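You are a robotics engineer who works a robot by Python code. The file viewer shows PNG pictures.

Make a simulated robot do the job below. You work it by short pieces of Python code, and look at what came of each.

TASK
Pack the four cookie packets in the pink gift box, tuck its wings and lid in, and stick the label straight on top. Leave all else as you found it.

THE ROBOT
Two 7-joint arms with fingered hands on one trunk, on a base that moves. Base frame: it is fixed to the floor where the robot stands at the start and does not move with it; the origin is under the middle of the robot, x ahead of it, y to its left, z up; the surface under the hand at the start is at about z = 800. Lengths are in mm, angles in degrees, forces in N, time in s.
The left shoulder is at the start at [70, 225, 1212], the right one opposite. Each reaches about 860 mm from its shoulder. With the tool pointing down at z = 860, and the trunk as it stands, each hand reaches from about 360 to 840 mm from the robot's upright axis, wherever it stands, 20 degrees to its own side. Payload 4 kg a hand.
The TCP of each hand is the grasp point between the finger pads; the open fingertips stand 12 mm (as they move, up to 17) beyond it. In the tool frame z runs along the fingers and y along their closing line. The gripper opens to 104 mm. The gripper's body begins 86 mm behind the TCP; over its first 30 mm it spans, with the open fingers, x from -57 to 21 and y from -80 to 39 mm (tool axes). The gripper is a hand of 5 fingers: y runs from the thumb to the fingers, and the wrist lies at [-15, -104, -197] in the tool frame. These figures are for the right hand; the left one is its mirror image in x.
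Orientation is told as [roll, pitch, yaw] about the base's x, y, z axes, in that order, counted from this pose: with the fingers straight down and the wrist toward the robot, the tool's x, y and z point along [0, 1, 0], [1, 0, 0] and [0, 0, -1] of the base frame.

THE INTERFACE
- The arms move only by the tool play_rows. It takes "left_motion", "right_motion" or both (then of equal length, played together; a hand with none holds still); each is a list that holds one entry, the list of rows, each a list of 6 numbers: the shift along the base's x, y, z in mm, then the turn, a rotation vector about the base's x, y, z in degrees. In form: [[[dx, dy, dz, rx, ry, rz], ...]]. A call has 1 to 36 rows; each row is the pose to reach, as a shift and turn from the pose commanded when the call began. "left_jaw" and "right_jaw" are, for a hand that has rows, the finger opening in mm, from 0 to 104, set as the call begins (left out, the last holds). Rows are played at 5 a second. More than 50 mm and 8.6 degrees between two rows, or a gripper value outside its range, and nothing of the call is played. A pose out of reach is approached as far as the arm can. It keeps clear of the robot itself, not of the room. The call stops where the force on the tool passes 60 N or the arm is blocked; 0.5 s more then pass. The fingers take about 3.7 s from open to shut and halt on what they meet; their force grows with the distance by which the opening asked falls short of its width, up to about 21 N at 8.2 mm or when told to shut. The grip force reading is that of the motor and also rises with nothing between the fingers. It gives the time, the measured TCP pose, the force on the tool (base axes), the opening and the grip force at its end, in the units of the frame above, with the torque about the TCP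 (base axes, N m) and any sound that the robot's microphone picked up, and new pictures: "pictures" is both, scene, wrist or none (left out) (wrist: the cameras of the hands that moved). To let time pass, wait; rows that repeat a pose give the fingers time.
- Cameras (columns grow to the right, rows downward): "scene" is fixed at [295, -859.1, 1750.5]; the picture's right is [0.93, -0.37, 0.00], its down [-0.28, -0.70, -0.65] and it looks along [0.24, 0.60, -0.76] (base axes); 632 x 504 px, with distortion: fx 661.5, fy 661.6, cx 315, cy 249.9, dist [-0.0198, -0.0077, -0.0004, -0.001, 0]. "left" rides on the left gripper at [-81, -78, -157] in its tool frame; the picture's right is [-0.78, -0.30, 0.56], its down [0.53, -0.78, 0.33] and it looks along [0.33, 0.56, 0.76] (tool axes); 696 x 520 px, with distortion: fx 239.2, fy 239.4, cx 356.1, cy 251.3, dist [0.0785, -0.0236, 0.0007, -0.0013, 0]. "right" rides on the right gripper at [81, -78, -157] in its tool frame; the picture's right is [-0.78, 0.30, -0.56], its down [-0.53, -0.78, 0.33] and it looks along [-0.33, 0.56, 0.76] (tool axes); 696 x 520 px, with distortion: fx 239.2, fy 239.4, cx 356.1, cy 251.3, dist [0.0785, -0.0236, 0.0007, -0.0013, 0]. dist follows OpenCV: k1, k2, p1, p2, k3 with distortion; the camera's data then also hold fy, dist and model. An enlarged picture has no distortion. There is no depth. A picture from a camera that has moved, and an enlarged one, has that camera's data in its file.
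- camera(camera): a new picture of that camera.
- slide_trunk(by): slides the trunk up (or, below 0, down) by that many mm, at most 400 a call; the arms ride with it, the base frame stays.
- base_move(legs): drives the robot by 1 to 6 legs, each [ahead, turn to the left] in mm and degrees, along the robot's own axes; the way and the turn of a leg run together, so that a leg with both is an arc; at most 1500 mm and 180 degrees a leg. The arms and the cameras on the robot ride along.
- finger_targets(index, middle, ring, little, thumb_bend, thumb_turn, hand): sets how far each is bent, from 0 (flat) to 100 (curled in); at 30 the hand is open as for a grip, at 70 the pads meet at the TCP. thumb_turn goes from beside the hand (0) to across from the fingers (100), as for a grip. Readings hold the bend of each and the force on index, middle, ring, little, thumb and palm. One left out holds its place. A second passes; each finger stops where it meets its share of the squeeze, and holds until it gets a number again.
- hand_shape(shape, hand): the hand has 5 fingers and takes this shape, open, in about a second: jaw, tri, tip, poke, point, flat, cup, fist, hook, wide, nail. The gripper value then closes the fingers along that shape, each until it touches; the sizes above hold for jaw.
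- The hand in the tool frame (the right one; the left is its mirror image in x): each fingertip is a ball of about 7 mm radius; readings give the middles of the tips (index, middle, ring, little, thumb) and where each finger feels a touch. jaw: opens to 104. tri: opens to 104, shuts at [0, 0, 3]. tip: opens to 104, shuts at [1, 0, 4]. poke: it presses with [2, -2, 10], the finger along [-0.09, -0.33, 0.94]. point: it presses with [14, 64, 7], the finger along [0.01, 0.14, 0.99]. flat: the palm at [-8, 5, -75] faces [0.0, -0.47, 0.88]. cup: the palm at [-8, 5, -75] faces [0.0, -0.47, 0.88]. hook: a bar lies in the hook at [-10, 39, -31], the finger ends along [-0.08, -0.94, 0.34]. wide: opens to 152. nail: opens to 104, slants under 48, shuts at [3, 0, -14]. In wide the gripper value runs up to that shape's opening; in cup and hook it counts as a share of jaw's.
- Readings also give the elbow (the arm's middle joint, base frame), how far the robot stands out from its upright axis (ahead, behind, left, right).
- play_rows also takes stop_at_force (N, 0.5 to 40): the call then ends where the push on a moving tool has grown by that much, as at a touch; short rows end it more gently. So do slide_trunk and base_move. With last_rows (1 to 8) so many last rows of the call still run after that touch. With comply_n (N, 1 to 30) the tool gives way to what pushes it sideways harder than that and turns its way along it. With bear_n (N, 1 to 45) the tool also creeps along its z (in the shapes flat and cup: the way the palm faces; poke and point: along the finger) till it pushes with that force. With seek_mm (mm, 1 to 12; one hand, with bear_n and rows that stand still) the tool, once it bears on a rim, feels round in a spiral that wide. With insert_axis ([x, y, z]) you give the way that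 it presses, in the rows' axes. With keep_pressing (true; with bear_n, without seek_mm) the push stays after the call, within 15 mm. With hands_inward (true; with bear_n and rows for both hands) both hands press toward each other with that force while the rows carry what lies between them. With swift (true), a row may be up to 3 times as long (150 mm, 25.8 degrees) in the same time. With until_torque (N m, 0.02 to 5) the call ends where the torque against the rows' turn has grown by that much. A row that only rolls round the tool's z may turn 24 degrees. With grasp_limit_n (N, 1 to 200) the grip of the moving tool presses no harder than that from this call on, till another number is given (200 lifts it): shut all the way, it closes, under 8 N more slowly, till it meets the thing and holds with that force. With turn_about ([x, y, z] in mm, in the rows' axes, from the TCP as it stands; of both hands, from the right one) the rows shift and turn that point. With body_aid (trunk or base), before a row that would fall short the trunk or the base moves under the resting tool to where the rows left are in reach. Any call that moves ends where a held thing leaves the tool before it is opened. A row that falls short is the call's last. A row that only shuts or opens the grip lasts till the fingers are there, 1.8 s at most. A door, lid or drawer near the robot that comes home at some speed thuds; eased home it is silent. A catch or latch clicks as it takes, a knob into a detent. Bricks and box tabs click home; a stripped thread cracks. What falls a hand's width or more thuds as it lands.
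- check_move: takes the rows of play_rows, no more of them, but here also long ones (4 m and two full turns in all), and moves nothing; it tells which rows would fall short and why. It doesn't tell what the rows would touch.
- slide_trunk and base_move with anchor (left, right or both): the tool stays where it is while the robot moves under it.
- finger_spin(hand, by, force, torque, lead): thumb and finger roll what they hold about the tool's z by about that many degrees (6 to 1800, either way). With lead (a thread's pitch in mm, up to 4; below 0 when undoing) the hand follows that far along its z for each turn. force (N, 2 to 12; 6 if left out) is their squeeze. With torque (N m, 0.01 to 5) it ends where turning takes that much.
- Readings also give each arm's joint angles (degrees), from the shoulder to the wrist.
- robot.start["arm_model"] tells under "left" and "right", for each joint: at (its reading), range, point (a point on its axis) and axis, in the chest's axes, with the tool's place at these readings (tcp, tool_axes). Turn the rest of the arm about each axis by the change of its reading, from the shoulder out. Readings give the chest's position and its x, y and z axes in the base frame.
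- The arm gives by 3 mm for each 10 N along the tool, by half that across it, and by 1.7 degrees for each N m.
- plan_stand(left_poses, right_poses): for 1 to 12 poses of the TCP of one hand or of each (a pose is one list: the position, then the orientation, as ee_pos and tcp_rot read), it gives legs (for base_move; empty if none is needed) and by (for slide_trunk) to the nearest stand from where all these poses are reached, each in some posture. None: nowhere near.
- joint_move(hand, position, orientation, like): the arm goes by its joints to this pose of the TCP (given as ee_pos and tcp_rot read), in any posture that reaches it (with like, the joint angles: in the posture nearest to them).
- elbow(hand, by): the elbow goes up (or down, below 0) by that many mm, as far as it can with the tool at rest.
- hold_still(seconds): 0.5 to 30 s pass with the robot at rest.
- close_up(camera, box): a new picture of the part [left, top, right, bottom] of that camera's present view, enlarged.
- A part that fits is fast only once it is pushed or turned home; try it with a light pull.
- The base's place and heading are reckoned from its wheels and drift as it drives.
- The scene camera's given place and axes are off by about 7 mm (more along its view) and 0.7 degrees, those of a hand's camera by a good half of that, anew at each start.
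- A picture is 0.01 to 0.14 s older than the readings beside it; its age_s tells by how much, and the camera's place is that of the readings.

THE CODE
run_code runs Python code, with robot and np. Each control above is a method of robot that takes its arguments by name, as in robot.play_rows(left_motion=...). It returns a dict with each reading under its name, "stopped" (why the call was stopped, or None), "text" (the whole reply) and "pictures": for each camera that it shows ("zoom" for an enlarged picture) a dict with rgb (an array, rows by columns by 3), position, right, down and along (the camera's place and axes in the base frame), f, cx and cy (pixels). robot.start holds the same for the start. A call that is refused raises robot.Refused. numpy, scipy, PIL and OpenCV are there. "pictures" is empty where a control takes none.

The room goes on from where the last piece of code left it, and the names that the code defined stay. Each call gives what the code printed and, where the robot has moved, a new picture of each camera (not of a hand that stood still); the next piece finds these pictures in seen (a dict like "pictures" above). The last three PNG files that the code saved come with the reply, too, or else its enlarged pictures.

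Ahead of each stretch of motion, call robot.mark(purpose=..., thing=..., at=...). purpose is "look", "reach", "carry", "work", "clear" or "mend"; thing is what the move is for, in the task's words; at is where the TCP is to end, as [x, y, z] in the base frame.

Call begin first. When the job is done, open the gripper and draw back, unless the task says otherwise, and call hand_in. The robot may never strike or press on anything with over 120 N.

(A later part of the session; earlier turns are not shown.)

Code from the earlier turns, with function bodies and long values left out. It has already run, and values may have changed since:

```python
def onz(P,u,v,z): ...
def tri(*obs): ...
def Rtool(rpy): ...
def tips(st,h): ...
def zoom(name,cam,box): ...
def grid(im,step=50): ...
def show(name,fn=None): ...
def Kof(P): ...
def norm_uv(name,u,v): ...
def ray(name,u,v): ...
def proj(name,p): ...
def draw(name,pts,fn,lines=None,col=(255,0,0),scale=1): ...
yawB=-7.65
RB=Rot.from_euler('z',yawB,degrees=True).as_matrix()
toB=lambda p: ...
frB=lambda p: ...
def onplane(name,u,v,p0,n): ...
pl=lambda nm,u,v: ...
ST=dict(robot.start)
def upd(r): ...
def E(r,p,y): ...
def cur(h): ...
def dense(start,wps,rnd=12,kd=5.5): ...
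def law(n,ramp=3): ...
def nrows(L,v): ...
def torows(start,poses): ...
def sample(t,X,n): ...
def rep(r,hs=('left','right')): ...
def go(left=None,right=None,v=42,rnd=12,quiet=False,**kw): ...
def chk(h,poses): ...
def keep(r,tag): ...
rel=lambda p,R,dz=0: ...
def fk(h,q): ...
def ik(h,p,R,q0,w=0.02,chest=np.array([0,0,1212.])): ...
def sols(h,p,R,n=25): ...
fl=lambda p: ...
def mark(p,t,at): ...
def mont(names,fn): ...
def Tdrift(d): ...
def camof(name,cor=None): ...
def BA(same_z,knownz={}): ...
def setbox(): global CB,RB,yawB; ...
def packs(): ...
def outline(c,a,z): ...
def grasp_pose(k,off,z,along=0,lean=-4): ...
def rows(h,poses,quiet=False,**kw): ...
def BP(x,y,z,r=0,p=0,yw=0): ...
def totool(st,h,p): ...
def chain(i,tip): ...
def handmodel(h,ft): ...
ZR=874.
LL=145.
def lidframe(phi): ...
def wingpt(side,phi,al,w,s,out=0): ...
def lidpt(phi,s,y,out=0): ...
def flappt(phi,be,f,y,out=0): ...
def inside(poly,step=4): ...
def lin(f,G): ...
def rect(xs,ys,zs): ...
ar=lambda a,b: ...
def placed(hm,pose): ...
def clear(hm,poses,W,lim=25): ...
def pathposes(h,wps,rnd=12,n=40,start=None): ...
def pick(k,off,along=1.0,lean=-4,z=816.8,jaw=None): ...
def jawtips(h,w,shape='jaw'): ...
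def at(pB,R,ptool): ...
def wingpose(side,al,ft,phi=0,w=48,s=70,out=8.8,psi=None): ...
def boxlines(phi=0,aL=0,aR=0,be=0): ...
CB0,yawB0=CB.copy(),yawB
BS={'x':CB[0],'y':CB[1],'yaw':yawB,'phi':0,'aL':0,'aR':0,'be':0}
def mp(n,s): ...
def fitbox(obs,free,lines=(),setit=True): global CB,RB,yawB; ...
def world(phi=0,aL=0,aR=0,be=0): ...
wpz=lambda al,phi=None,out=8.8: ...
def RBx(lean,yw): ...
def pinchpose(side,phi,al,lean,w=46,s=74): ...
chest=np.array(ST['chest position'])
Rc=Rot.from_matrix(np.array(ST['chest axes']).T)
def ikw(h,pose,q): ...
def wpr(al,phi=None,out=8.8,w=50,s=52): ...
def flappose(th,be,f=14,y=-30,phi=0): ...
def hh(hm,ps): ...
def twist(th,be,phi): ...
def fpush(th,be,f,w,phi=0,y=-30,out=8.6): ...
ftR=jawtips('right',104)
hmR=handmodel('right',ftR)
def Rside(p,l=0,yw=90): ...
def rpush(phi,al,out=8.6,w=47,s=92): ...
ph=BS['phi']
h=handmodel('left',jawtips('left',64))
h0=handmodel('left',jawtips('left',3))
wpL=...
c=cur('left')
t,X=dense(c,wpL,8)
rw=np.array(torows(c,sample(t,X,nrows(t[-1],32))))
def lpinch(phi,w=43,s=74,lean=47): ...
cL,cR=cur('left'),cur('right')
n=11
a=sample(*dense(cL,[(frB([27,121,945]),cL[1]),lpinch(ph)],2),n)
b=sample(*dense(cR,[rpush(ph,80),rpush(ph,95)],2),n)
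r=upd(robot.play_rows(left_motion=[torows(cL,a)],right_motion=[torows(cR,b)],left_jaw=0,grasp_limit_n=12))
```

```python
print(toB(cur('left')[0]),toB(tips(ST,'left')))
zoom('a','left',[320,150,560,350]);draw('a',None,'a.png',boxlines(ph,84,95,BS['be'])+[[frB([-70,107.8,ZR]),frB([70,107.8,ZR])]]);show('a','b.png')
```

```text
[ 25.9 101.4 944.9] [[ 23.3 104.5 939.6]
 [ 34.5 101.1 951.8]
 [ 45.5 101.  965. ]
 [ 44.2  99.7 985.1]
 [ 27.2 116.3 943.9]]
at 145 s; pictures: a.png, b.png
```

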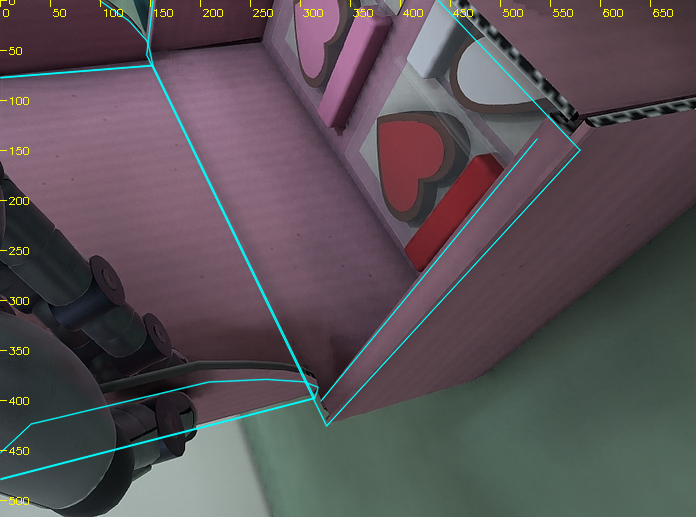

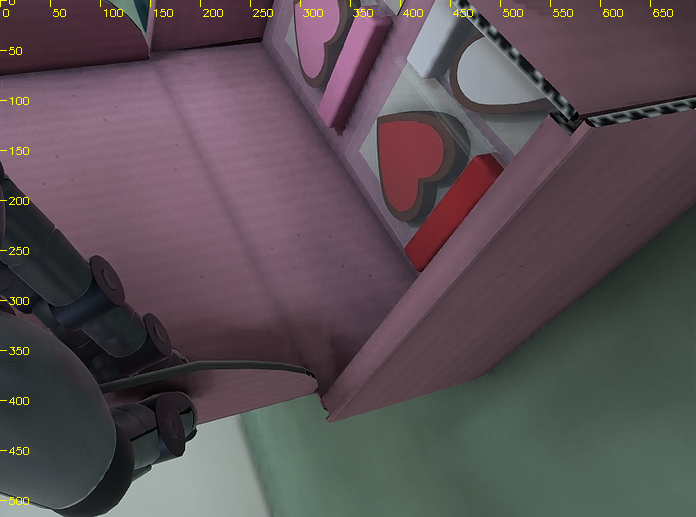

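```python
def lpinch(phi,w=43.5,s=73.5,lean=47):
    p,R=pinchpose(1,phi,92,lean,w,s-0.03*phi);return p-RB[:,1]*8.2,R
mark('work','lid and wings of the pink gift box',lpinch(42)[0])
r=go(left=[lpinch(6),lpinch(13),lpinch(20)],right=[rpush(6,95),rpush(13,95),rpush(20,95)],v=16,rnd=2);print(r['left_moment'])
zoom('b','scene',[270,150,450,385]);draw('b',None,'a.png',boxlines(20,92,95,BS['be']))
zoom('a','left',[320,150,560,350]);zoom('c','right',[200,190,420,380]);mont(['a','c'],'b.png')
```

```text
t 148.1 stopped: None
  left [600.7, -155.7, 929.7] [67.7, -0.6, -83.3] F [-0.5, 0.3, 4.7] w 1.9 g 12.0 ff [7.9, 0.6, 0.8, 0.0, 10.5, 0.0] q [11.0, 38.7, -50.2, 132.6, -17.4, -50.4, -23.7]
  right [605.2, -403.7, 906.7] [-7.0, -41.8, 79.2] F [-0.3, -0.5, 0.4] w 92.2 g 0.0 ff [0.4, 0.0, 0.0, 0.0, 0.1, 0.0] q [28.8, 45.3, -36.0, 84.4, -49.4, 61.8, 88.3]
  > left_touch: [[-4.7, -5.9, 2.6], [11.2, -5.4, 0.8], [27.5, -5.5, -0.1], -, [-0.6, -9.0, 2.2]]
  > left joints allow a turn about the tool's z of: [200.0, -50.0]
  > right joints allow a turn about the tool's z of: [50.0, -360.0]
[0.04, 0.05, 0.0]
at 150 s; pictures: scene, right, left, a.png, b.png
```

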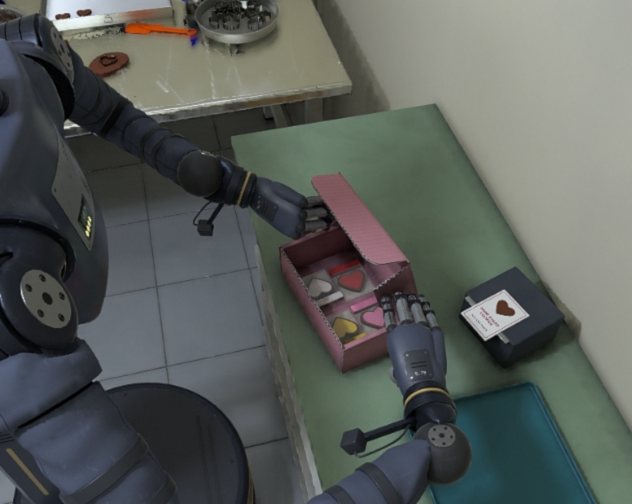

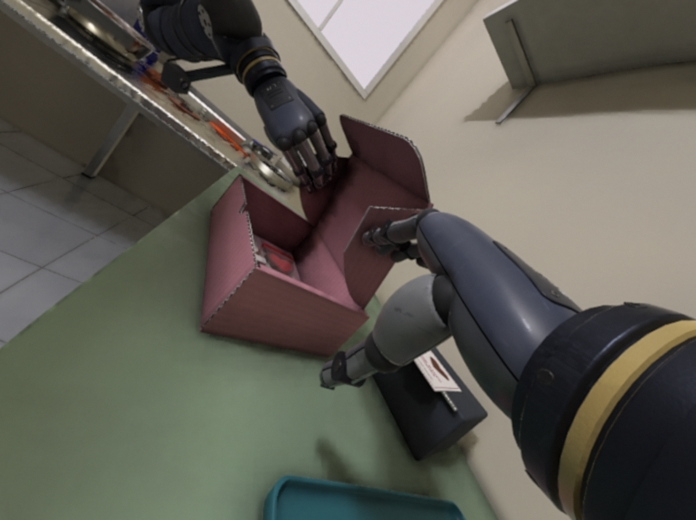

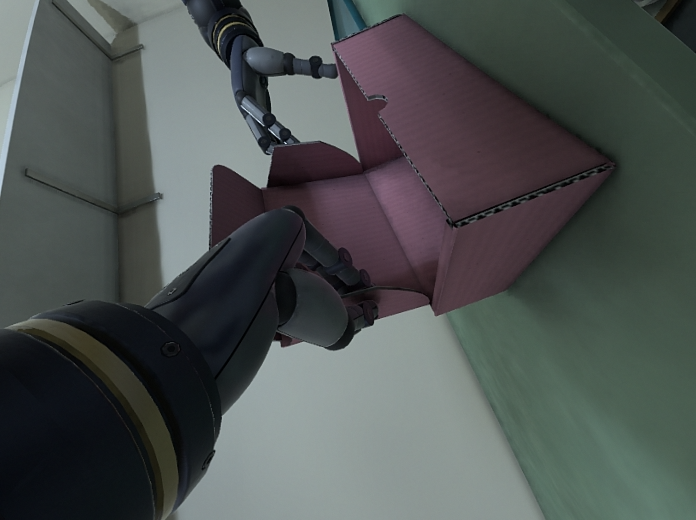

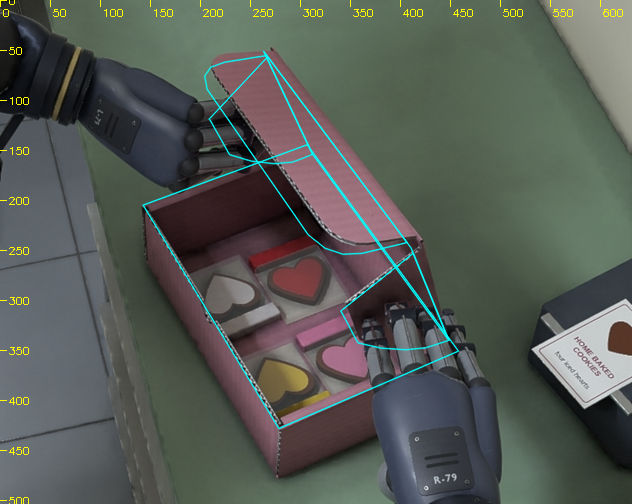

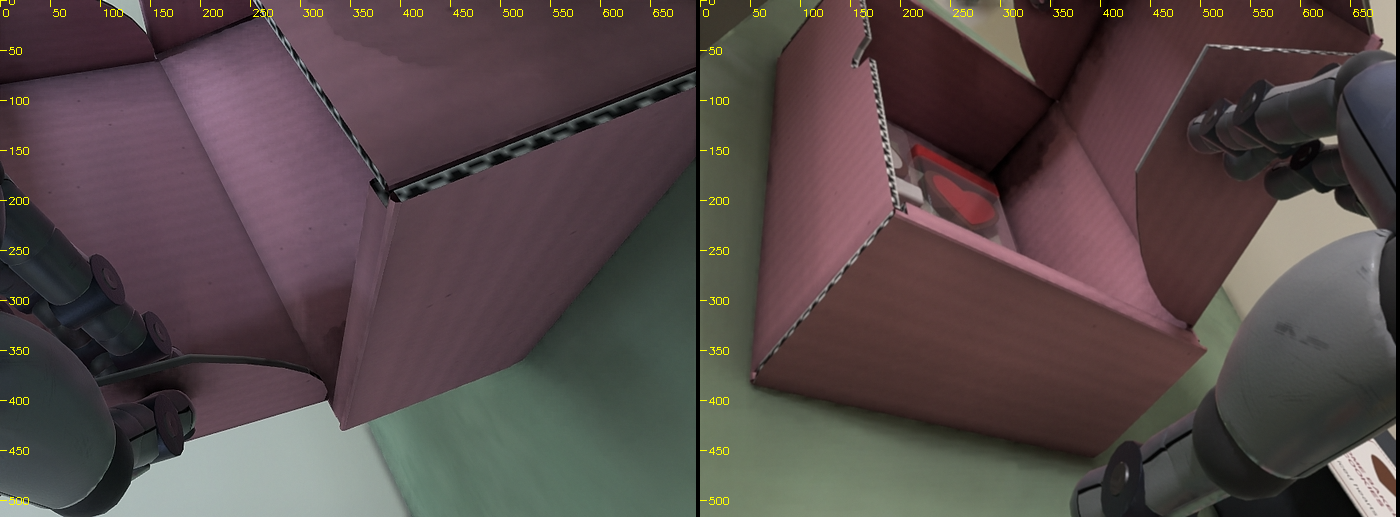

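```python
def lpinch(phi,w=43.5,s=73.2,lean=47):
    p,R=pinchpose(1,phi,92,lean,w,s);return p-RB[:,1]*8.2,R
r=go(left=[lpinch(a) for a in (28,36,44)],right=[rpush(a-2,95) for a in (28,36,44)],v=16,rnd=2,stop_at_force=10);print(r['left_moment'])
zoom('b','scene',[250,170,450,385]);draw('b',None,'a.png',boxlines(41,92,95,BS['be']));show('b','c.png')
zoom('a','left',[200,100,560,380]);zoom('c','right',[200,130,460,380]);mont(['a','c'],'b.png')
```

```text
t 154.1 stopped: None
  left [585.3, -154.0, 895.5] [90.8, -1.0, -83.7] F [-1.9, -0.1, 3.0] w 0.2 g 12.0 ff [8.6, 1.0, 1.0, 0.0, 11.6, 0.0] q [-10.8, 28.5, -41.1, 118.9, -76.6, -24.9, -0.3]
  right [587.6, -409.2, 875.1] [-16.3, -43.1, 85.4] F [0.6, -0.2, 0.6] w 93.8 g 0.1 ff [0.4, 0.0, 0.1, 0.0, 0.1, 0.1] q [21.7, 44.5, -32.7, 83.8, -47.5, 62.0, 75.3]
  > left_touch: [[-7.4, -6.8, 3.0], [10.7, -6.1, 2.3], [27.0, -6.1, -0.4], -, [-0.9, -10.0, 2.0]]
  > right_touch: [[10.7, 65.2, 7.4], -, -, -, -]
  > left joints allow a turn about the tool's z of: [0.0, 0.0]
  > right joints allow a turn about the tool's z of: [210.0, -240.0]
[0.03, -0.02, -0.01]
at 156 s; pictures: scene, right, left, a.png, c.png, b.png
```

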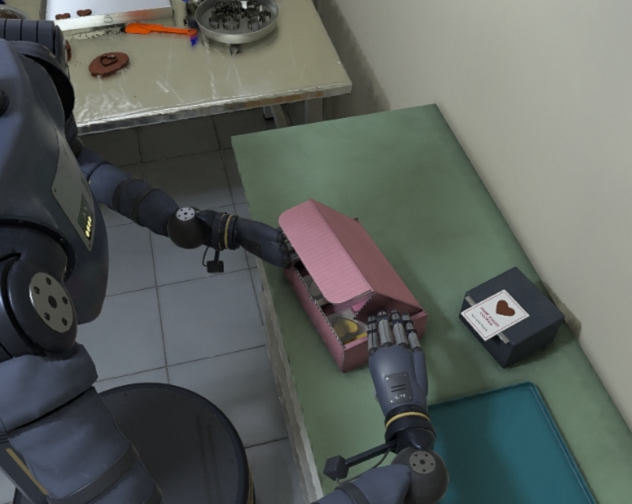

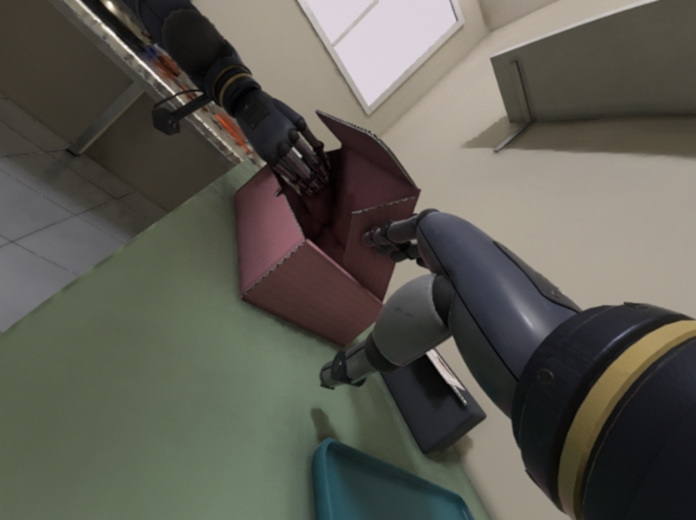

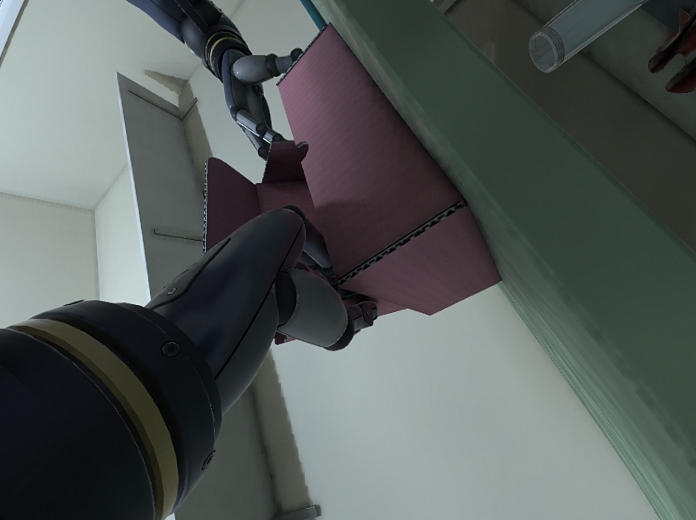

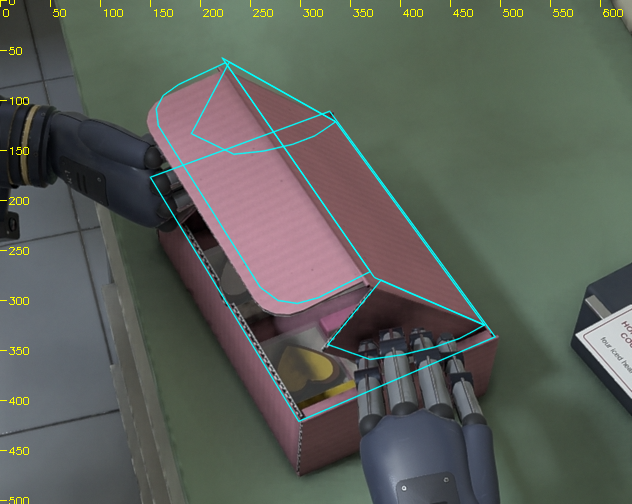

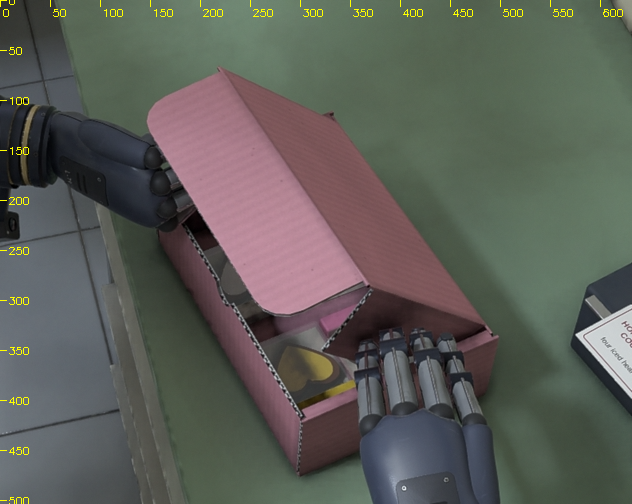

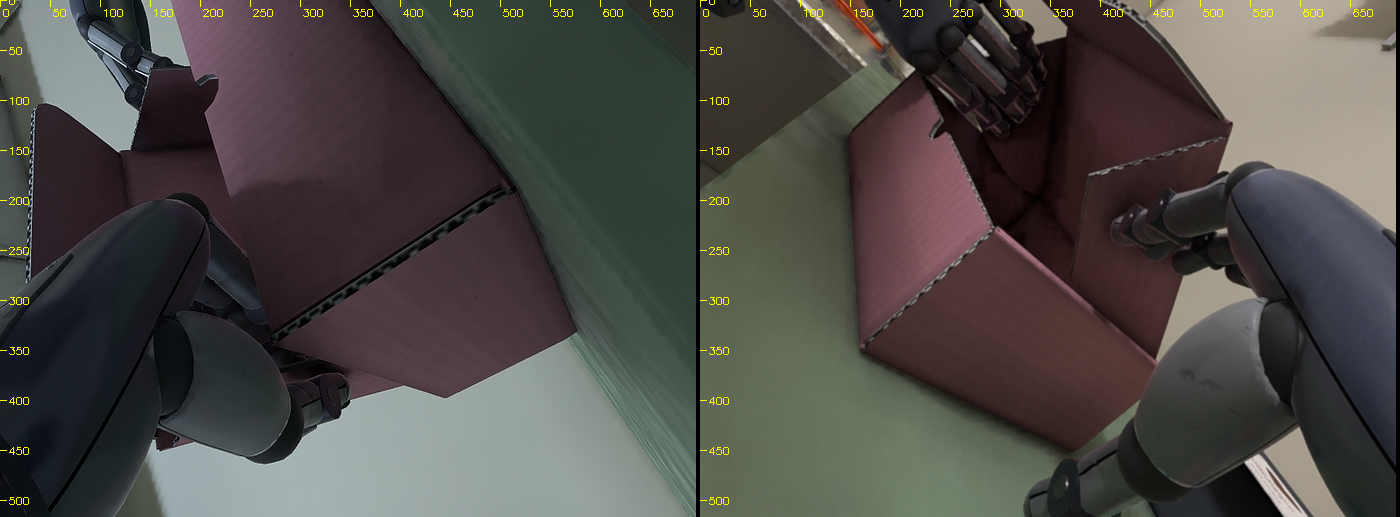

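```python
s=fitbox([('BLo','b',332,113),('FRo','b',302,421),('FRb','b',299,474),('BRo','b',498,336),('wR1m','b',326,349),('cR','b',371,287),('cL','b',220,69),('FRo','c',296,228),('cR','c',531,124),('wR1m','c',389,175)],['x','y','yaw','phi','aR','be'],lines=[('flap','b',205,220)])
def rlid(phi,s=78,y=-28,gap=0,l=None):
    l=np.interp(phi,[40,90],[22,0]) if l is None else l
    p,R=at(lidpt(phi,s,y,8.6),Rside(25,l,90),ftR[0]);e,n=lidframe(phi)
    P=toB(placed((hmR[0],),(p,R)));m=(np.abs(P[:,1])<105)
    d=((P-lidpt(phi,0,0))@(-n)-hmR[0][:,3]-1.3)[m].min()
    return p+RB@(n*(d-gap)),R
ph=BS['phi'];be=BS['be'];W=world(ph,90,90,be);c=cur('right')
wpR=[(c[0]+RB@np.array([10,-14,22.]),c[1]),at([42,-125,965],Rside(33,8,82),ftR[0]),rlid(ph,y=-45,gap=24),rlid(ph,gap=1)]
print(clear(hmR,pathposes('right',wpR,8)[3:-6],W))
for a in (ph,60,75,90): print(a,toB(rlid(a)[0]),clear(hmR,[rlid(a)],world(a,90,90,be)))
chk('right',wpR+[rlid(60),rlid(90)])
# left: out of the box, then onto the flap
ftLs=jawtips('left',30);hmL=handmodel('left',ftLs)
def lflap(phi,be,th,f=50,y=8,gap=0,yw=-12):
    p,R=at(flappt(phi,be,f,y,8.6),E(0,-th,yawB+yw),ftLs[1]);e,n=lidframe(phi+be)
    P=toB(placed(hmL,(p,R)));Q=P-lidpt(phi,LL,0);m=(Q@e<66)&(Q@e>-3)
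    d=(Q@(-n)-hmL[0][:,3]-1.3)[m].min()
    return p+RB@(n*(d-gap)),R
for b,th in [(56,40),(75,55),(90,62),(108,68)]:
    ps=lflap(58,b,th);print(b,toB(ps[0]),clear(hmL,[ps],world(58,90,90,b)))
```

```text
{'x': 603.2, 'y': -251.3, 'yaw': 4.6, 'phi': 44.3, 'aL': 51.3, 'aR': 98.0, 'be': 64.5} [1.8 0.2 2.4 0.7 0.9 1.9 2.5 1.7 0.8 3.1 0. ]
{'lid': (10.6, 'index2', 7), 'wingR': (6.7, 'index2', 0)}
44.331800283296516 [ 23.4 -82.7 912.9] {'walls': (14.8, 'thumb2', 0), 'lid': (0.3, 'index2', 0), 'wingR': (22.4, 'thumb2', 0)}
60 [ 11.3 -82.7 897.4] {'walls': (10.7, 'thumb2', 0), 'lid': (0.3, 'index2', 0), 'wingR': (22.4, 'thumb2', 0)}
75 [  4.1 -82.7 879.7] {'walls': (10.7, 'thumb2', 0), 'lid': (0.3, 'index2', 0), 'wingR': (22.4, 'thumb2', 0)}
90 [  1.8 -82.7 861.3] {'walls': (10.8, 'thumb2', 0), 'lid': (0.2, 'middle2', 0), 'wingR': (22.4, 'thumb2', 0)}
every row is in reach
right fingertips at the last pose, as now bent (base frame): [[602.0, -278.0, 885.0], [619.0, -277.0, 883.0], [636.0, -275.0, 886.0], [652.0, -285.0, 903.0], [617.0, -385.0, 835.0]]
56 [-119.6    1.3  927.3] {'flap': (0.2, 'middle2', 0)}
75 [-109.4    0.5  907.3] {'flap': (0.2, 'middle2', 0)}
90 [-98.8   0.1 895.4] {'walls': (22.9, 'thumb2', 0), 'flap': (0.2, 'middle2', 0)}
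108 [-83.6  -0.3 885.5] {'walls': (5.6, 'thumb2', 0), 'flap': (0.2, 'middle2', 0)}
at 158 s; pictures: scene
```

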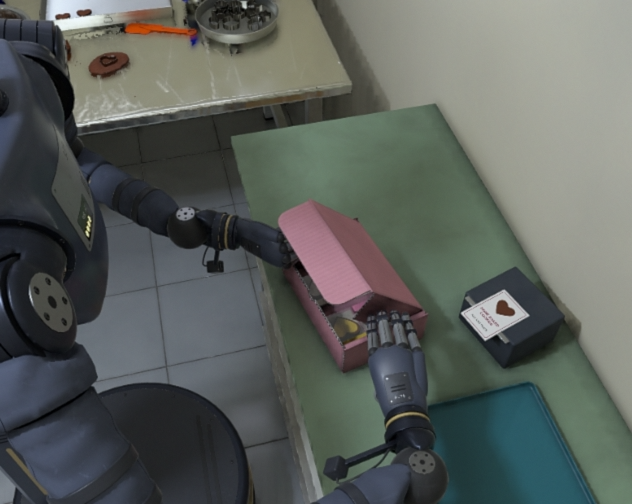

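```python
SR=64
wpR=[(c[0]+RB@np.array([10,-14,22.]),c[1]),at([46,-125,958],Rside(33,8,82),ftR[0]),rlid(ph,SR,y=-45,gap=24),rlid(ph,SR,gap=0.5)]
print(clear(hmR,pathposes('right',wpR,8)[3:-6],W))
mark('reach','lid of the pink gift box',wpR[-1][0])
r=go(right=wpR,rnd=8,v=30);print(r['left_wrist_force'],toB(tips(ST,'right')))
ftLs=jawtips('left',20);hmL=handmodel('left',ftLs)
def Lside(p,lean): return E(0,0,yawB)*E(0,-lean,0)*E(0,0,-90)*E(0,-p,0)
def lflap(phi,be,f=48,y=12,gap=0,p=22):
    lean=np.clip(phi+be-105,12,58)
    pp,R=at(flappt(phi,be,f,y,9.1),Lside(p,lean),ftLs[4]);e,n=lidframe(phi+be)
    P=toB(placed(hmL,(pp,R)));Q=P-lidpt(phi,LL,0);m=(Q@e<64)&(Q@e>-3)&(np.abs(P[:,1])<100)
    d=(Q@(-n)-hmL[0][:,3]-1.3)[m].min()
    return pp+RB@(n*(d-gap)),R
cl=toB(cur('left')[0]);print(cl)
wpL=[(frB([-40,97,897]),Lside(0,89)),(frB([-76,104,900]),Lside(10,86)),(frB([-112,118,912]),Lside(35,72)),(frB([-125,90,965]),Lside(35,42)),(frB([-100,30,992]),Lside(25,20)),lflap(ph,be,gap=8)]
PP=pathposes('left',wpL,8,60)
for b in (58,65): print(clear(hmL,PP[:8],world(ph,90,90,b)),clear(hmL,PP[8:],world(ph,90,90,b)))
TK=[(46,75),(49,90),(53,102),(58,108),(64,108)]
for a,b in TK: print(a,b,toB(lflap(a,b)[0]),clear(hmL,[lflap(a,b)],world(a,90,90,b)))
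print(clear(hmL,[lflap(70,102,f=36)],world(70,90,90,102)))
chk('left',wpL+[lflap(a,b) for a,b in TK])
q=np.array(ST['left_joint angles'])
for ps in wpL+[lflap(a,b) for a,b in TK]:
    q,e,pts=ikw('left',ps,q);print(q,round(e,1),toB(pts[3]),Rc.inv().apply(pts[5]-chest))
```

```text
{'lid': (10.6, 'index2', 7), 'wingR': (6.7, 'index2', 0)}
t 161.8 stopped: None
  right [644.9, -330.2, 903.3] [22.0, -23.8, 85.5] F [-0.3, 0.8, 1.3] w 93.3 g 0.0 ff [0.0, 0.0, 0.0, 0.0, 0.0, 0.1] q [59.6, 20.5, -57.7, 47.5, -60.1, 90.2, 106.6]
  > left_touch: [[-6.8, -5.6, 2.9], [9.8, -6.0, 2.3], [28.1, -5.1, 0.0], -, [-0.3, -8.9, 2.3]]
  > right joints allow a turn about the tool's z of: [50.0, -20.0]
[-1.7, 0.8, 2.1] [[  37.9  -28.2  927.3]
 [  53.2  -27.3  919.6]
 [  70.   -27.1  916.6]
 [  88.9  -38.7  927.6]
 [  26.  -134.9  878. ]]
[ -9.3  98.  895. ]
{'walls': (0.0, 'index0', 0), 'lid': (17.7, 'little2', 0), 'wingL': (1.5, 'thumb2', 3), 'flap': (11.5, 'little1', 5), 'table': (-16.4, 'cam', 0)} {'walls': (10.5, 'index2', 0), 'wingL': (17.3, 'thumb2', 0), 'flap': (2.6, 'thumb2', 51), 'table': (0.8, 'cam', 0)}
{'walls': (0.0, 'index0', 0), 'lid': (17.7, 'little2', 0), 'wingL': (1.5, 'thumb2', 3), 'flap': (4.2, 'little1', 5), 'table': (-16.4, 'cam', 0)} {'walls': (10.5, 'index2', 0), 'wingL': (17.3, 'thumb2', 0), 'flap': (6.8, 'little2', 0), 'table': (0.8, 'cam', 0)}
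46 75 [-78.9  -3.6 966.8] {'lid': (16.6, 'ring2', 0), 'flap': (0.0, 'thumb2', 0)}
49 90 [-79.2  -3.6 946.6] {'lid': (16.6, 'ring2', 0), 'flap': (-0.0, 'thumb2', 0)}
53 102 [-77.7  -3.6 927.6] {'lid': (16.6, 'ring2', 0), 'flap': (0.0, 'thumb2', 0)}
58 108 [-77.5  -3.6 911.4] {'walls': (23.5, 'thumb2', 0), 'lid': (14.9, 'little2', 0), 'flap': (0.0, 'thumb2', 0)}
64 108 [-80.1  -3.6 896.3] {'walls': (8.3, 'thumb2', 0), 'lid': (9.8, 'little2', 0), 'flap': (0.0, 'thumb2', 0)}
{'walls': (6.3, 'thumb2', 0), 'lid': (5.5, 'ring2', 0), 'flap': (-0.0, 'thumb2', 0)}
every row is in reach
left fingertips at the last pose, as now bent (base frame): [[523.0, -261.0, 888.0], [531.0, -262.0, 903.0], [539.0, -260.0, 919.0], [536.0, -258.0, 938.0], [528.0, -249.0, 891.0]]
[-13.5  30.6 -43.2 122.6 -73.6 -26.2  -4.2] 0.0 [-380.8  476.4  927.6] [ 217.3  144.9 -299. ]
[-17.3  39.6 -42.1 128.1 -73.2 -18.8   1.6] 0.0 [-381.3  521.1  958.3] [ 195.2  180.6 -287.1]
[-22.1  52.2 -26.3 131.1 -54.1  13.3   9.5] 0.0 [-367.3  575.  1013.3] [ 224.   264.5 -256.7]
[ 32.6  69.9 -73.3 142.2  -4.5  -9.   11.3] 0.0 [-222.7  591.4 1106.6] [ 252.   242.1 -163.9]
[ 62.8  53.7 -82.3 137.5  41.9 -31.9   7.8] 0.0 [-122.9  518.4 1120.1] [318.7 174.4 -91. ]
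[ 68.3  45.5 -83.6 128.2  54.8 -34.2   6.8] 0.0 [ -91.3  477.6 1125.9] [363.1 142.5 -83.5]
[ 63.9  45.1 -83.7 128.3  46.1 -34.    7.1] 0.0 [ -97.8  477.6 1107.9] [ 354.8  140.6 -105.6]
[ 51.7  43.6 -81.2 132.3  18.1 -39.4   6.4] 0.0 [-121.1  476.3 1060.6] [ 312.8  131.1 -140.5]
[ 41.   42.2 -81.2 131.9  -5.7 -39.8   2.7] 0.0 [-150.4  476.3 1021.9] [ 282.4  124.3 -183.1]
[ 34.5  41.3 -80.9 129.3 -19.1 -37.5   1.6] 0.0 [-171.7  477.  1001.2] [ 269.4  121.4 -214.2]
[ 32.1  40.9 -80.7 127.4 -22.1 -35.8   2.5] 0.0 [-180.3  477.2  993.9] [ 266.8  120.8 -229.4]
at 162 s; pictures: scene, right
```

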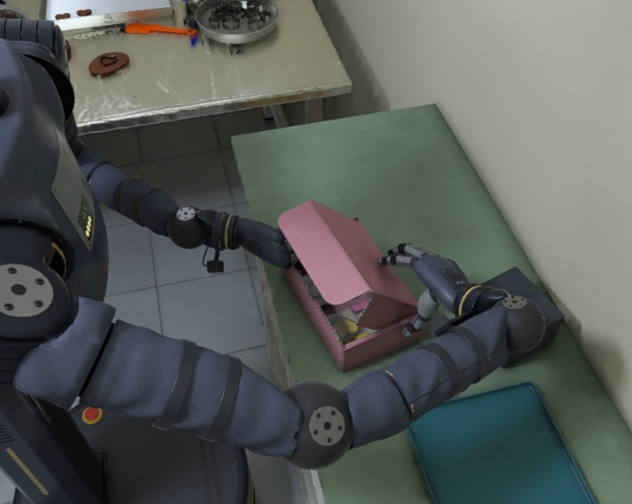

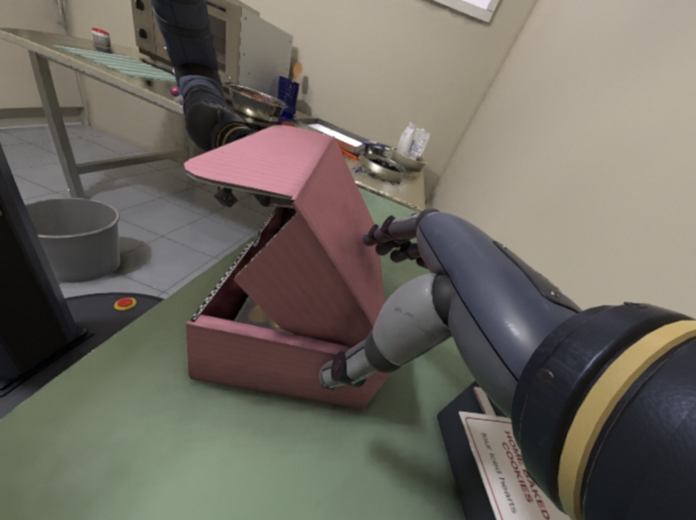

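```python
RB0=E(0,0,yawB0).as_matrix()
def tabclear(hm,poses):
    m=(1e9,)
    for i,ps in enumerate(poses):
        P=(placed(hm,ps)-CB0)@RB0;d=np.hypot(np.maximum(0,-140-P[:,0]),np.maximum(0,P[:,2]-800.5))-hm[0][:,3];m=min(m,(round(float(d.min()),1),str(hm[1][d.argmin()]),i))
    return m
print(tabclear(hmL,PP))
o,d1=ray('scene0',352,88);_,d2=ray('scene0',10,136);o2,e=ray('left0',270,450);n=np.cross(d1,d2);p=o2+e*((o-o2)@n)/(e@n);print('side table edge',p,onz('scene0',352,88,p[2]),onz('scene0',10,136,p[2]))
print(frB([-222,591,1106]),frB([-367,575,1013]))
```

```text
(67.1, 'cam', 0)
side table edge [555.  434.8 747.2] [889.6 384.7 747.2] [ 83.3 505.4 747.2]
[ 334.4  320.  1106. ] [ 191.2  292.4 1013. ]
at 162 s; pictures: none, as the robot has not moved
```

```python
mark('clear','left wing of the pink gift box',wpL[2][0])
cR=cur('right');t=rlid(ph,SR,gap=-3)
r=upd(robot.play_rows(left_motion=[[[0,0,0.5,0,0,0],[0,0,1.5,0,0,0],[-1,0,2,0,0,0]]],right_motion=[torows(cR,[((cR[0]+t[0])/2,t[1]),t,t])],left_jaw=20));rep(r)
if r['right_finger forces'][0]+r['right_finger forces'][1]>0.8 and r['left_gripper_width']>8:
    wpL[-1]=lflap(ph-2,be-4,gap=6)
    mark('reach','lid flap of the pink gift box',wpL[-1][0])
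    r=go(left=wpL,rnd=8,v=36);print(r['right_finger forces'],r['right_wrist_force'])
zoom('b','scene',[250,170,450,385]);draw('b',None,'a.png',boxlines(ph,88,88,be));show('b','c.png')
zoom('c','right',[150,90,440,420]);show('c','b.png')
```

```text
t 164.0 stopped: None
  left [585.6, -154.3, 895.4] [90.6, -1.0, -83.6] F [-0.9, 0.5, 0.0] w 18.8 g 0.1 ff [0.1, 0.0, 0.0, 0.1, 0.1, 0.0] q [-10.7, 28.6, -41.2, 119.1, -75.6, -25.1, -1.0]
  right [640.5, -332.0, 902.5] [22.3, -23.5, 85.4] F [1.4, -0.5, 1.4] w 96.3 g 0.0 ff [1.9, 0.1, 0.0, 0.0, 0.1, 0.0] q [59.1, 21.3, -57.7, 49.1, -60.2, 89.7, 107.3]
  > right_touch: [[8.1, 57.5, 7.0], -, -, -, -]
  > left joints allow a turn about the tool's z of: [0.0, 0.0]
  > right joints allow a turn about the tool's z of: [50.0, -20.0]
t 168.7 stopped: None
  left [526.9, -261.8, 997.0] [13.1, -21.8, -90.1] F [-3.5, 1.5, 3.0] w 19.7 g 0.1 ff [0.1, 0.0, 3.6, 4.3, 0.1, 0.0] q [91.8, 44.2, -107.5, 128.7, 42.6, -21.9, 30.0]
  > left_touch: [-, -, [33.1, 20.9, -4.5], [39.8, 22.5, -5.6], -]
  > right_touch: [[10.6, 59.2, 3.3], -, -, -, [1.4, -54.8, 4.6]]
  > left joints allow a turn about the tool's z of: [140.0, -130.0]
[1.2, 0.0, 0.0, 0.0, 1.2, 0.0] [2.6, -1.1, -0.1]
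at 170 s; pictures: scene, right, left, a.png, c.png, b.png
```

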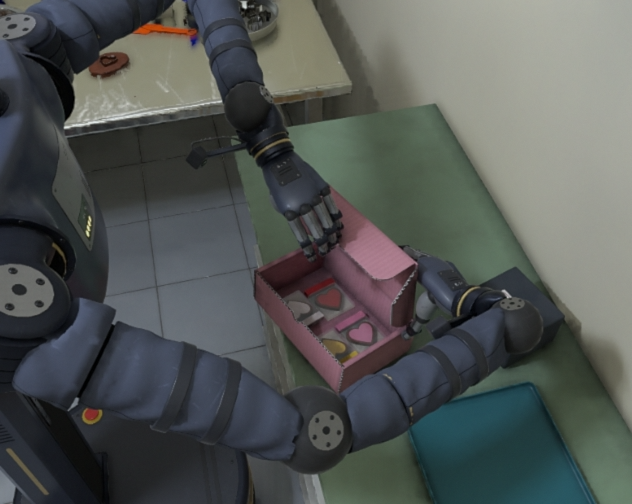

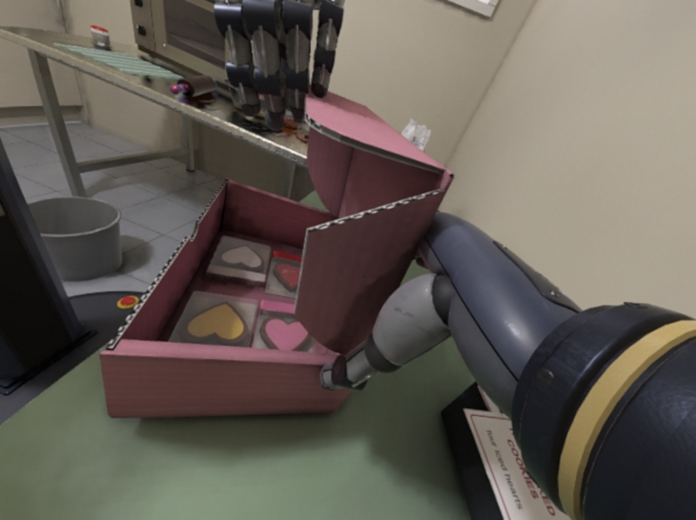

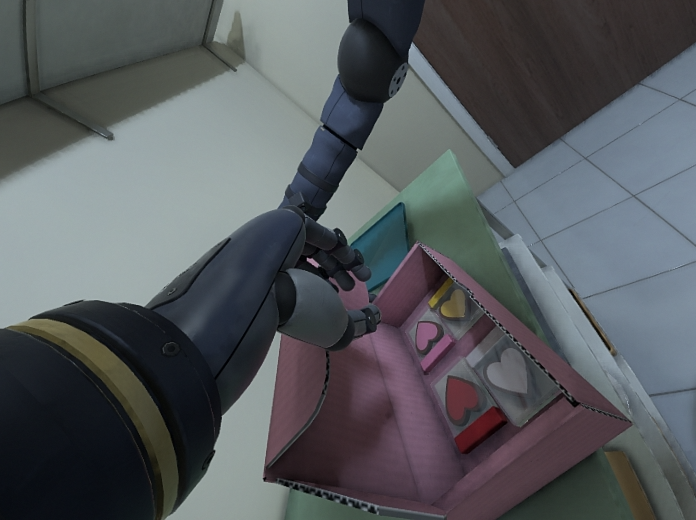

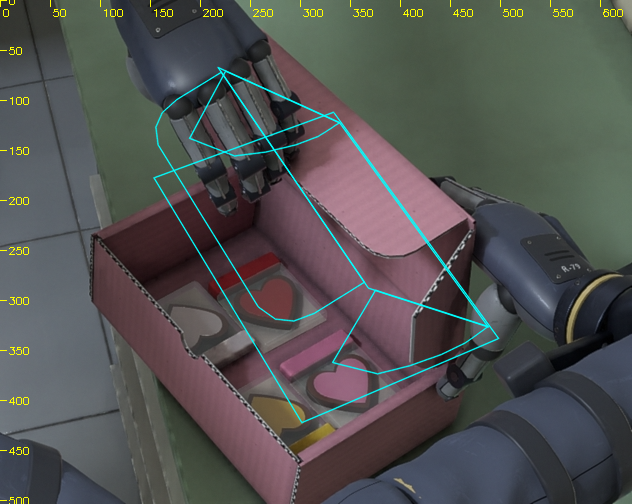

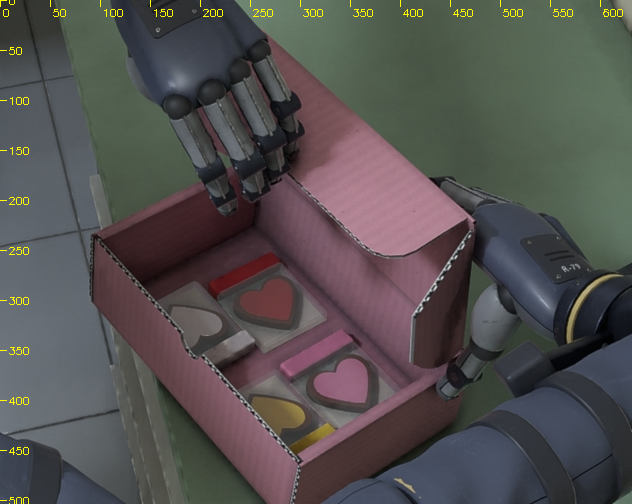

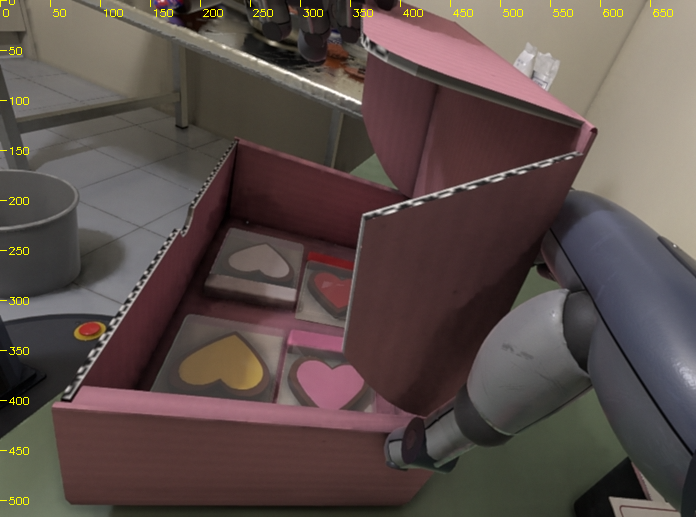

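```python
keep(seen,'12')
zoom('s6','scene',[240,180,430,400]);zoom('l7','left',[250,220,650,520]);mont(['s6','l7'],'a.png')
P_={'FLo':tri(('b',93,235),('left12',579,403)),'FRo':tri(('b',302,470),('c',54,405),('left12',418,241)),'FLb':tri(('b',90,301),('left12',632,422)),'FRb':tri(('scene12',338,394),('c',66,502)),'cR':tri(('b',474,222),('c',596,131)),'wR1':tri(('b',414,315),('c',362,218)),'wR2':tri(('b',412,362),('c',345,350))}
for k,v in P_.items(): print(k,v,((v[0]-CB0)@RB0)[:2])
print(tips(ST,'left'),tips(ST,'right'))
```

```text
FLo (array([ 456. , -190.2,  890.9]), array([1.6, 1.6])) [-166.7   46.1]
FRo (array([ 519.6, -412.5,  888.7]), array([1.1, 1.9, 2.2])) [ -75.4 -166.3]
FLb (array([ 448.5, -191.7,  819.3]), array([1.3, 1.3])) [-174.    43.7]
FRb (array([ 513.5, -413.1,  820.4]), array([1., 1.])) [ -81.3 -167.7]
cR (array([ 650.6, -361.5, 1015.3]), array([0.9, 0.9])) [ 48.1 -99. ]
wR1 (array([ 598.9, -389.9,  981.1]), array([1.2, 1.2])) [   0.4 -133.8]
wR2 (array([ 603.3, -389.8,  930. ]), array([0.3, 0.3])) [   4.8 -133.1]
[[ 521.9 -279.4  998.7]
 [ 539.  -278.6 1001.7]
 [ 552.5 -275.4 1010.3]
 [ 565.8 -273.3 1024.6]
 [ 528.  -246.7  987.4]] [[ 640.3 -275.3  923.6]
 [ 655.8 -275.2  915.2]
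 [ 672.5 -273.8  912.2]
 [ 692.3 -283.7  923.2]
 [ 636.8 -385.5  875.5]]
at 172 s; pictures: a.png
```

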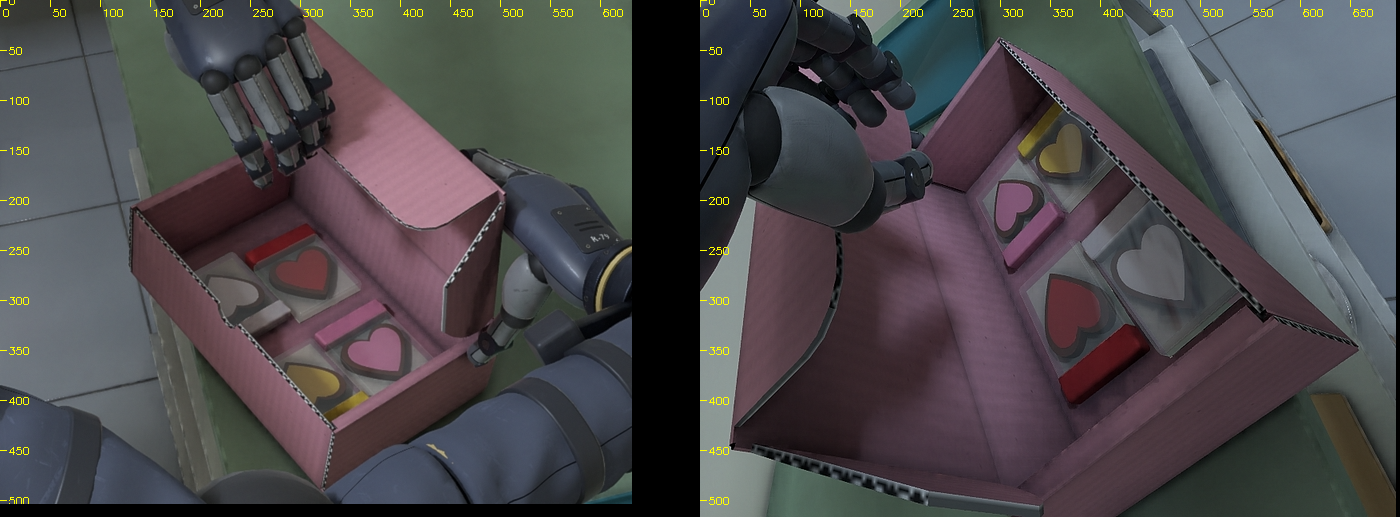

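```python
u=np.array([0.96,0.276,0]);c=cur('left')
mark('mend','pink gift box',c[0]-60*u+[0,0,8])
r=go(left=[(c[0]-22*u+[0,0,-2],c[1]),(c[0]-60*u+[0,0,8],c[1])],v=7,rnd=3);rep(r,['right'])
zoom('b','scene',[230,170,440,410]);show('b','c.png');zoom('c','right',[60,90,460,450]);show('c','b.png')
```

```text
t 175.6 stopped: None
  left [470.1, -278.2, 1001.6] [12.9, -21.7, -90.0] F [0.3, 0.5, -0.4] w 19.7 g 0.1 ff [0.1, 0.0, 0.1, 0.1, 0.0, 0.1] q [84.8, 40.9, -100.7, 137.4, 32.5, -34.9, 39.4]
  > right_touch: [-, -, -, -, [-0.3, -54.2, 8.6]]
  > left joints allow a turn about the tool's z of: [110.0, -30.0]
t 175.6 stopped: None
  right [641.6, -331.1, 899.8] [22.2, -23.4, 85.5] F [0.2, 0.0, 1.0] w 93.7 g 0.1 ff [0.1, 0.0, 0.1, 0.0, 1.3, 0.0] q [59.1, 21.2, -57.9, 48.8, -60.4, 89.7, 107.1]
  > right_touch: [-, -, -, -, [-0.3, -54.2, 8.6]]
  > left joints allow a turn about the tool's z of: [110.0, -30.0]
at 177 s; pictures: scene, left, c.png, b.png
```

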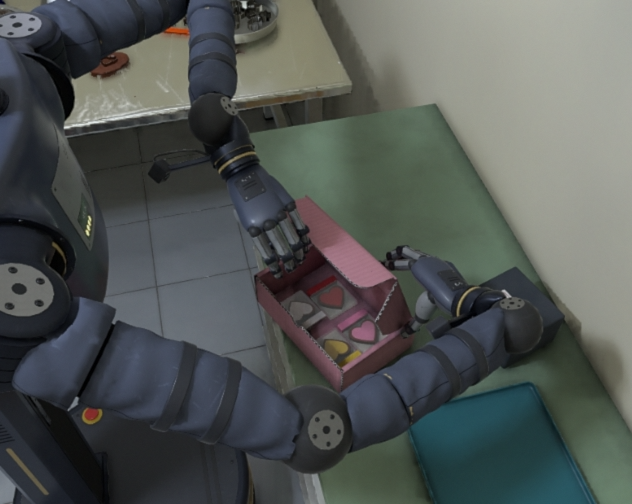

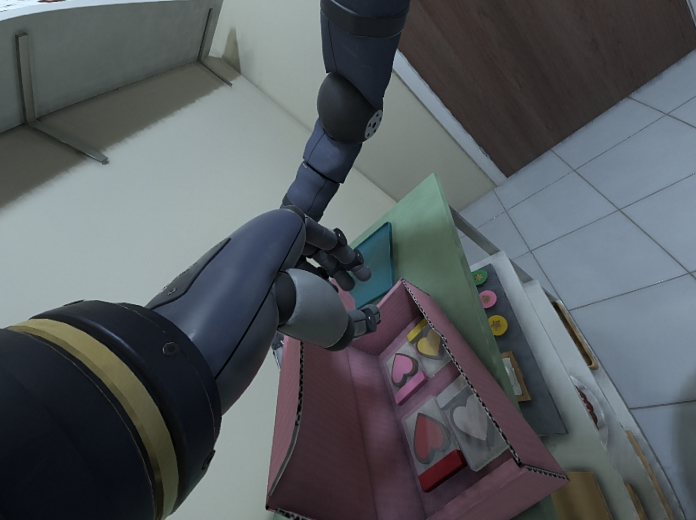

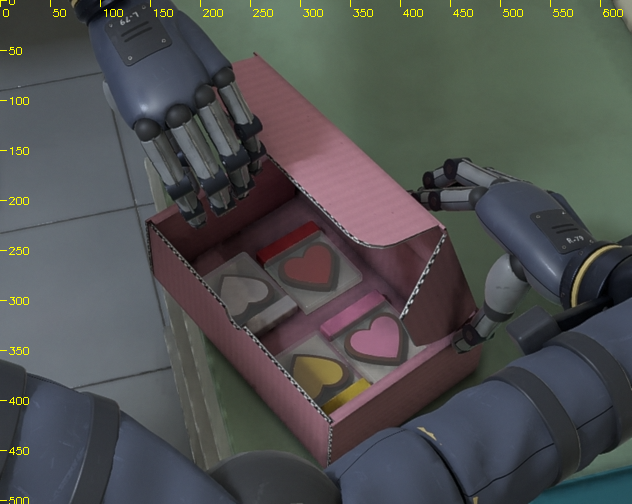

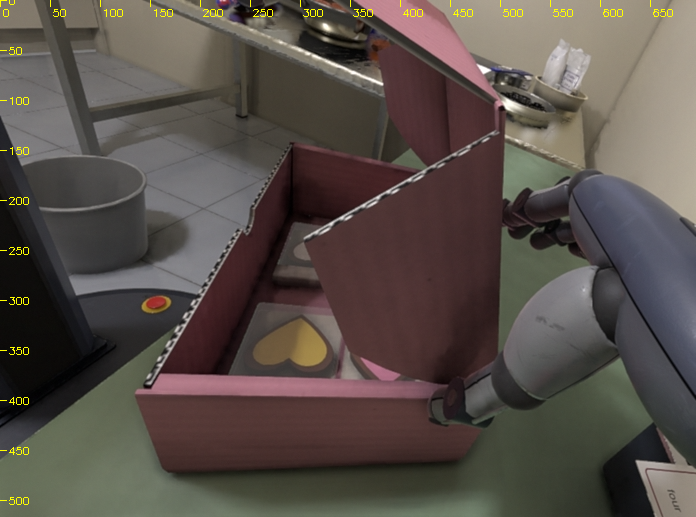

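```python
keep(seen,'13');BS.update(x=552,y=-282,yaw=16,phi=15)
s=fitbox([('FLo','b',148,222),('FRo','b',332,425),('FRb','b',327,469),('wR1m','b',402,319),('wR0m','b',443,233),('cR','b',445,229),('cL','b',254,54),('FRo','c',137,391),('FRb','c',167,472),('cR','c',502,106),('wR1m','c',305,239),('FLo','left13',521,466),('cL','left13',267,510)],['x','y','yaw','phi','aR','be'],lines=[('flap','b',310,197)])
print(toB(tips(ST,'right')),toB(cur('left')[0]))
W=world(BS['phi'],56,BS['aR'],BS['be']);hm34=handmodel('left',jawtips('left',34))
wpL=[(frB([-92,85,965]),Lside(10,24)),(frB([-62,112,905]),Lside(0,25)),(frB([-45,112,862]),Lside(0,25))]
print(clear(hm34,pathposes('left',wpL,8),W,40))
q=np.array(ST['left_joint angles'])
for ps in wpL:
    q,e,pts=ikw('left',ps,q);print(q,round(e,1),pts[3],Rc.inv().apply(pts[5]-chest))
chk('left',wpL)
```

```text
{'x': 560.4, 'y': -276.5, 'yaw': 16.2, 'phi': 20.3, 'aL': 51.3, 'aR': 76.2, 'be': 55.7} [2.8 0.5 4.6 0.1 2.  0.7 2.4 0.5 1.  2.4 0.2 2.8 1.  0. ]
[[  75.1  -23.9  921.8]
 [  91.3  -24.9  915.6]
 [ 107.8  -28.   912.6]
 [ 124.1  -43.1  923.6]
 [  43.  -121.9  875.8]] [ -87.2   23.6 1001.6]
{'walls': (1.7, 'index1', 39), 'wingL': (25.9, 'palm', 39), 'flap': (9.6, 'little2', 2)}
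[  79.3   32.7 -103.8  144.    20.4  -70.4   47.4] 24.0 [ 517.9  151.4 1156.6] [248.1  95.9 -86.5]
[  75.9   36.2 -110.5  142.8   16.4  -73.7   46. ] 0.0 [ 505.7  171.2 1140.5] [ 245.3  112.6 -124.4]
[  72.    38.  -113.9  136.5    9.8  -66.9   45.4] 0.0 [ 495.4  181.5 1123. ] [ 260.7  119.6 -167.5]
left hand would fall short: row 1, 2 (row 1: joint 4 at its end (1 is at the shoulder); short by 39.0 mm and 13.0 degrees; another posture of the arm reaches the last pose; with body_aid the robot looks for a place from which the rows are in reach)
left fingertips at the last pose, as now bent (base frame): [[487.0, -199.0, 858.0], [502.0, -194.0, 865.0], [515.0, -191.0, 876.0], [523.0, -190.0, 892.0], [482.0, -164.0, 861.0]]
at 179 s; pictures: scene
```

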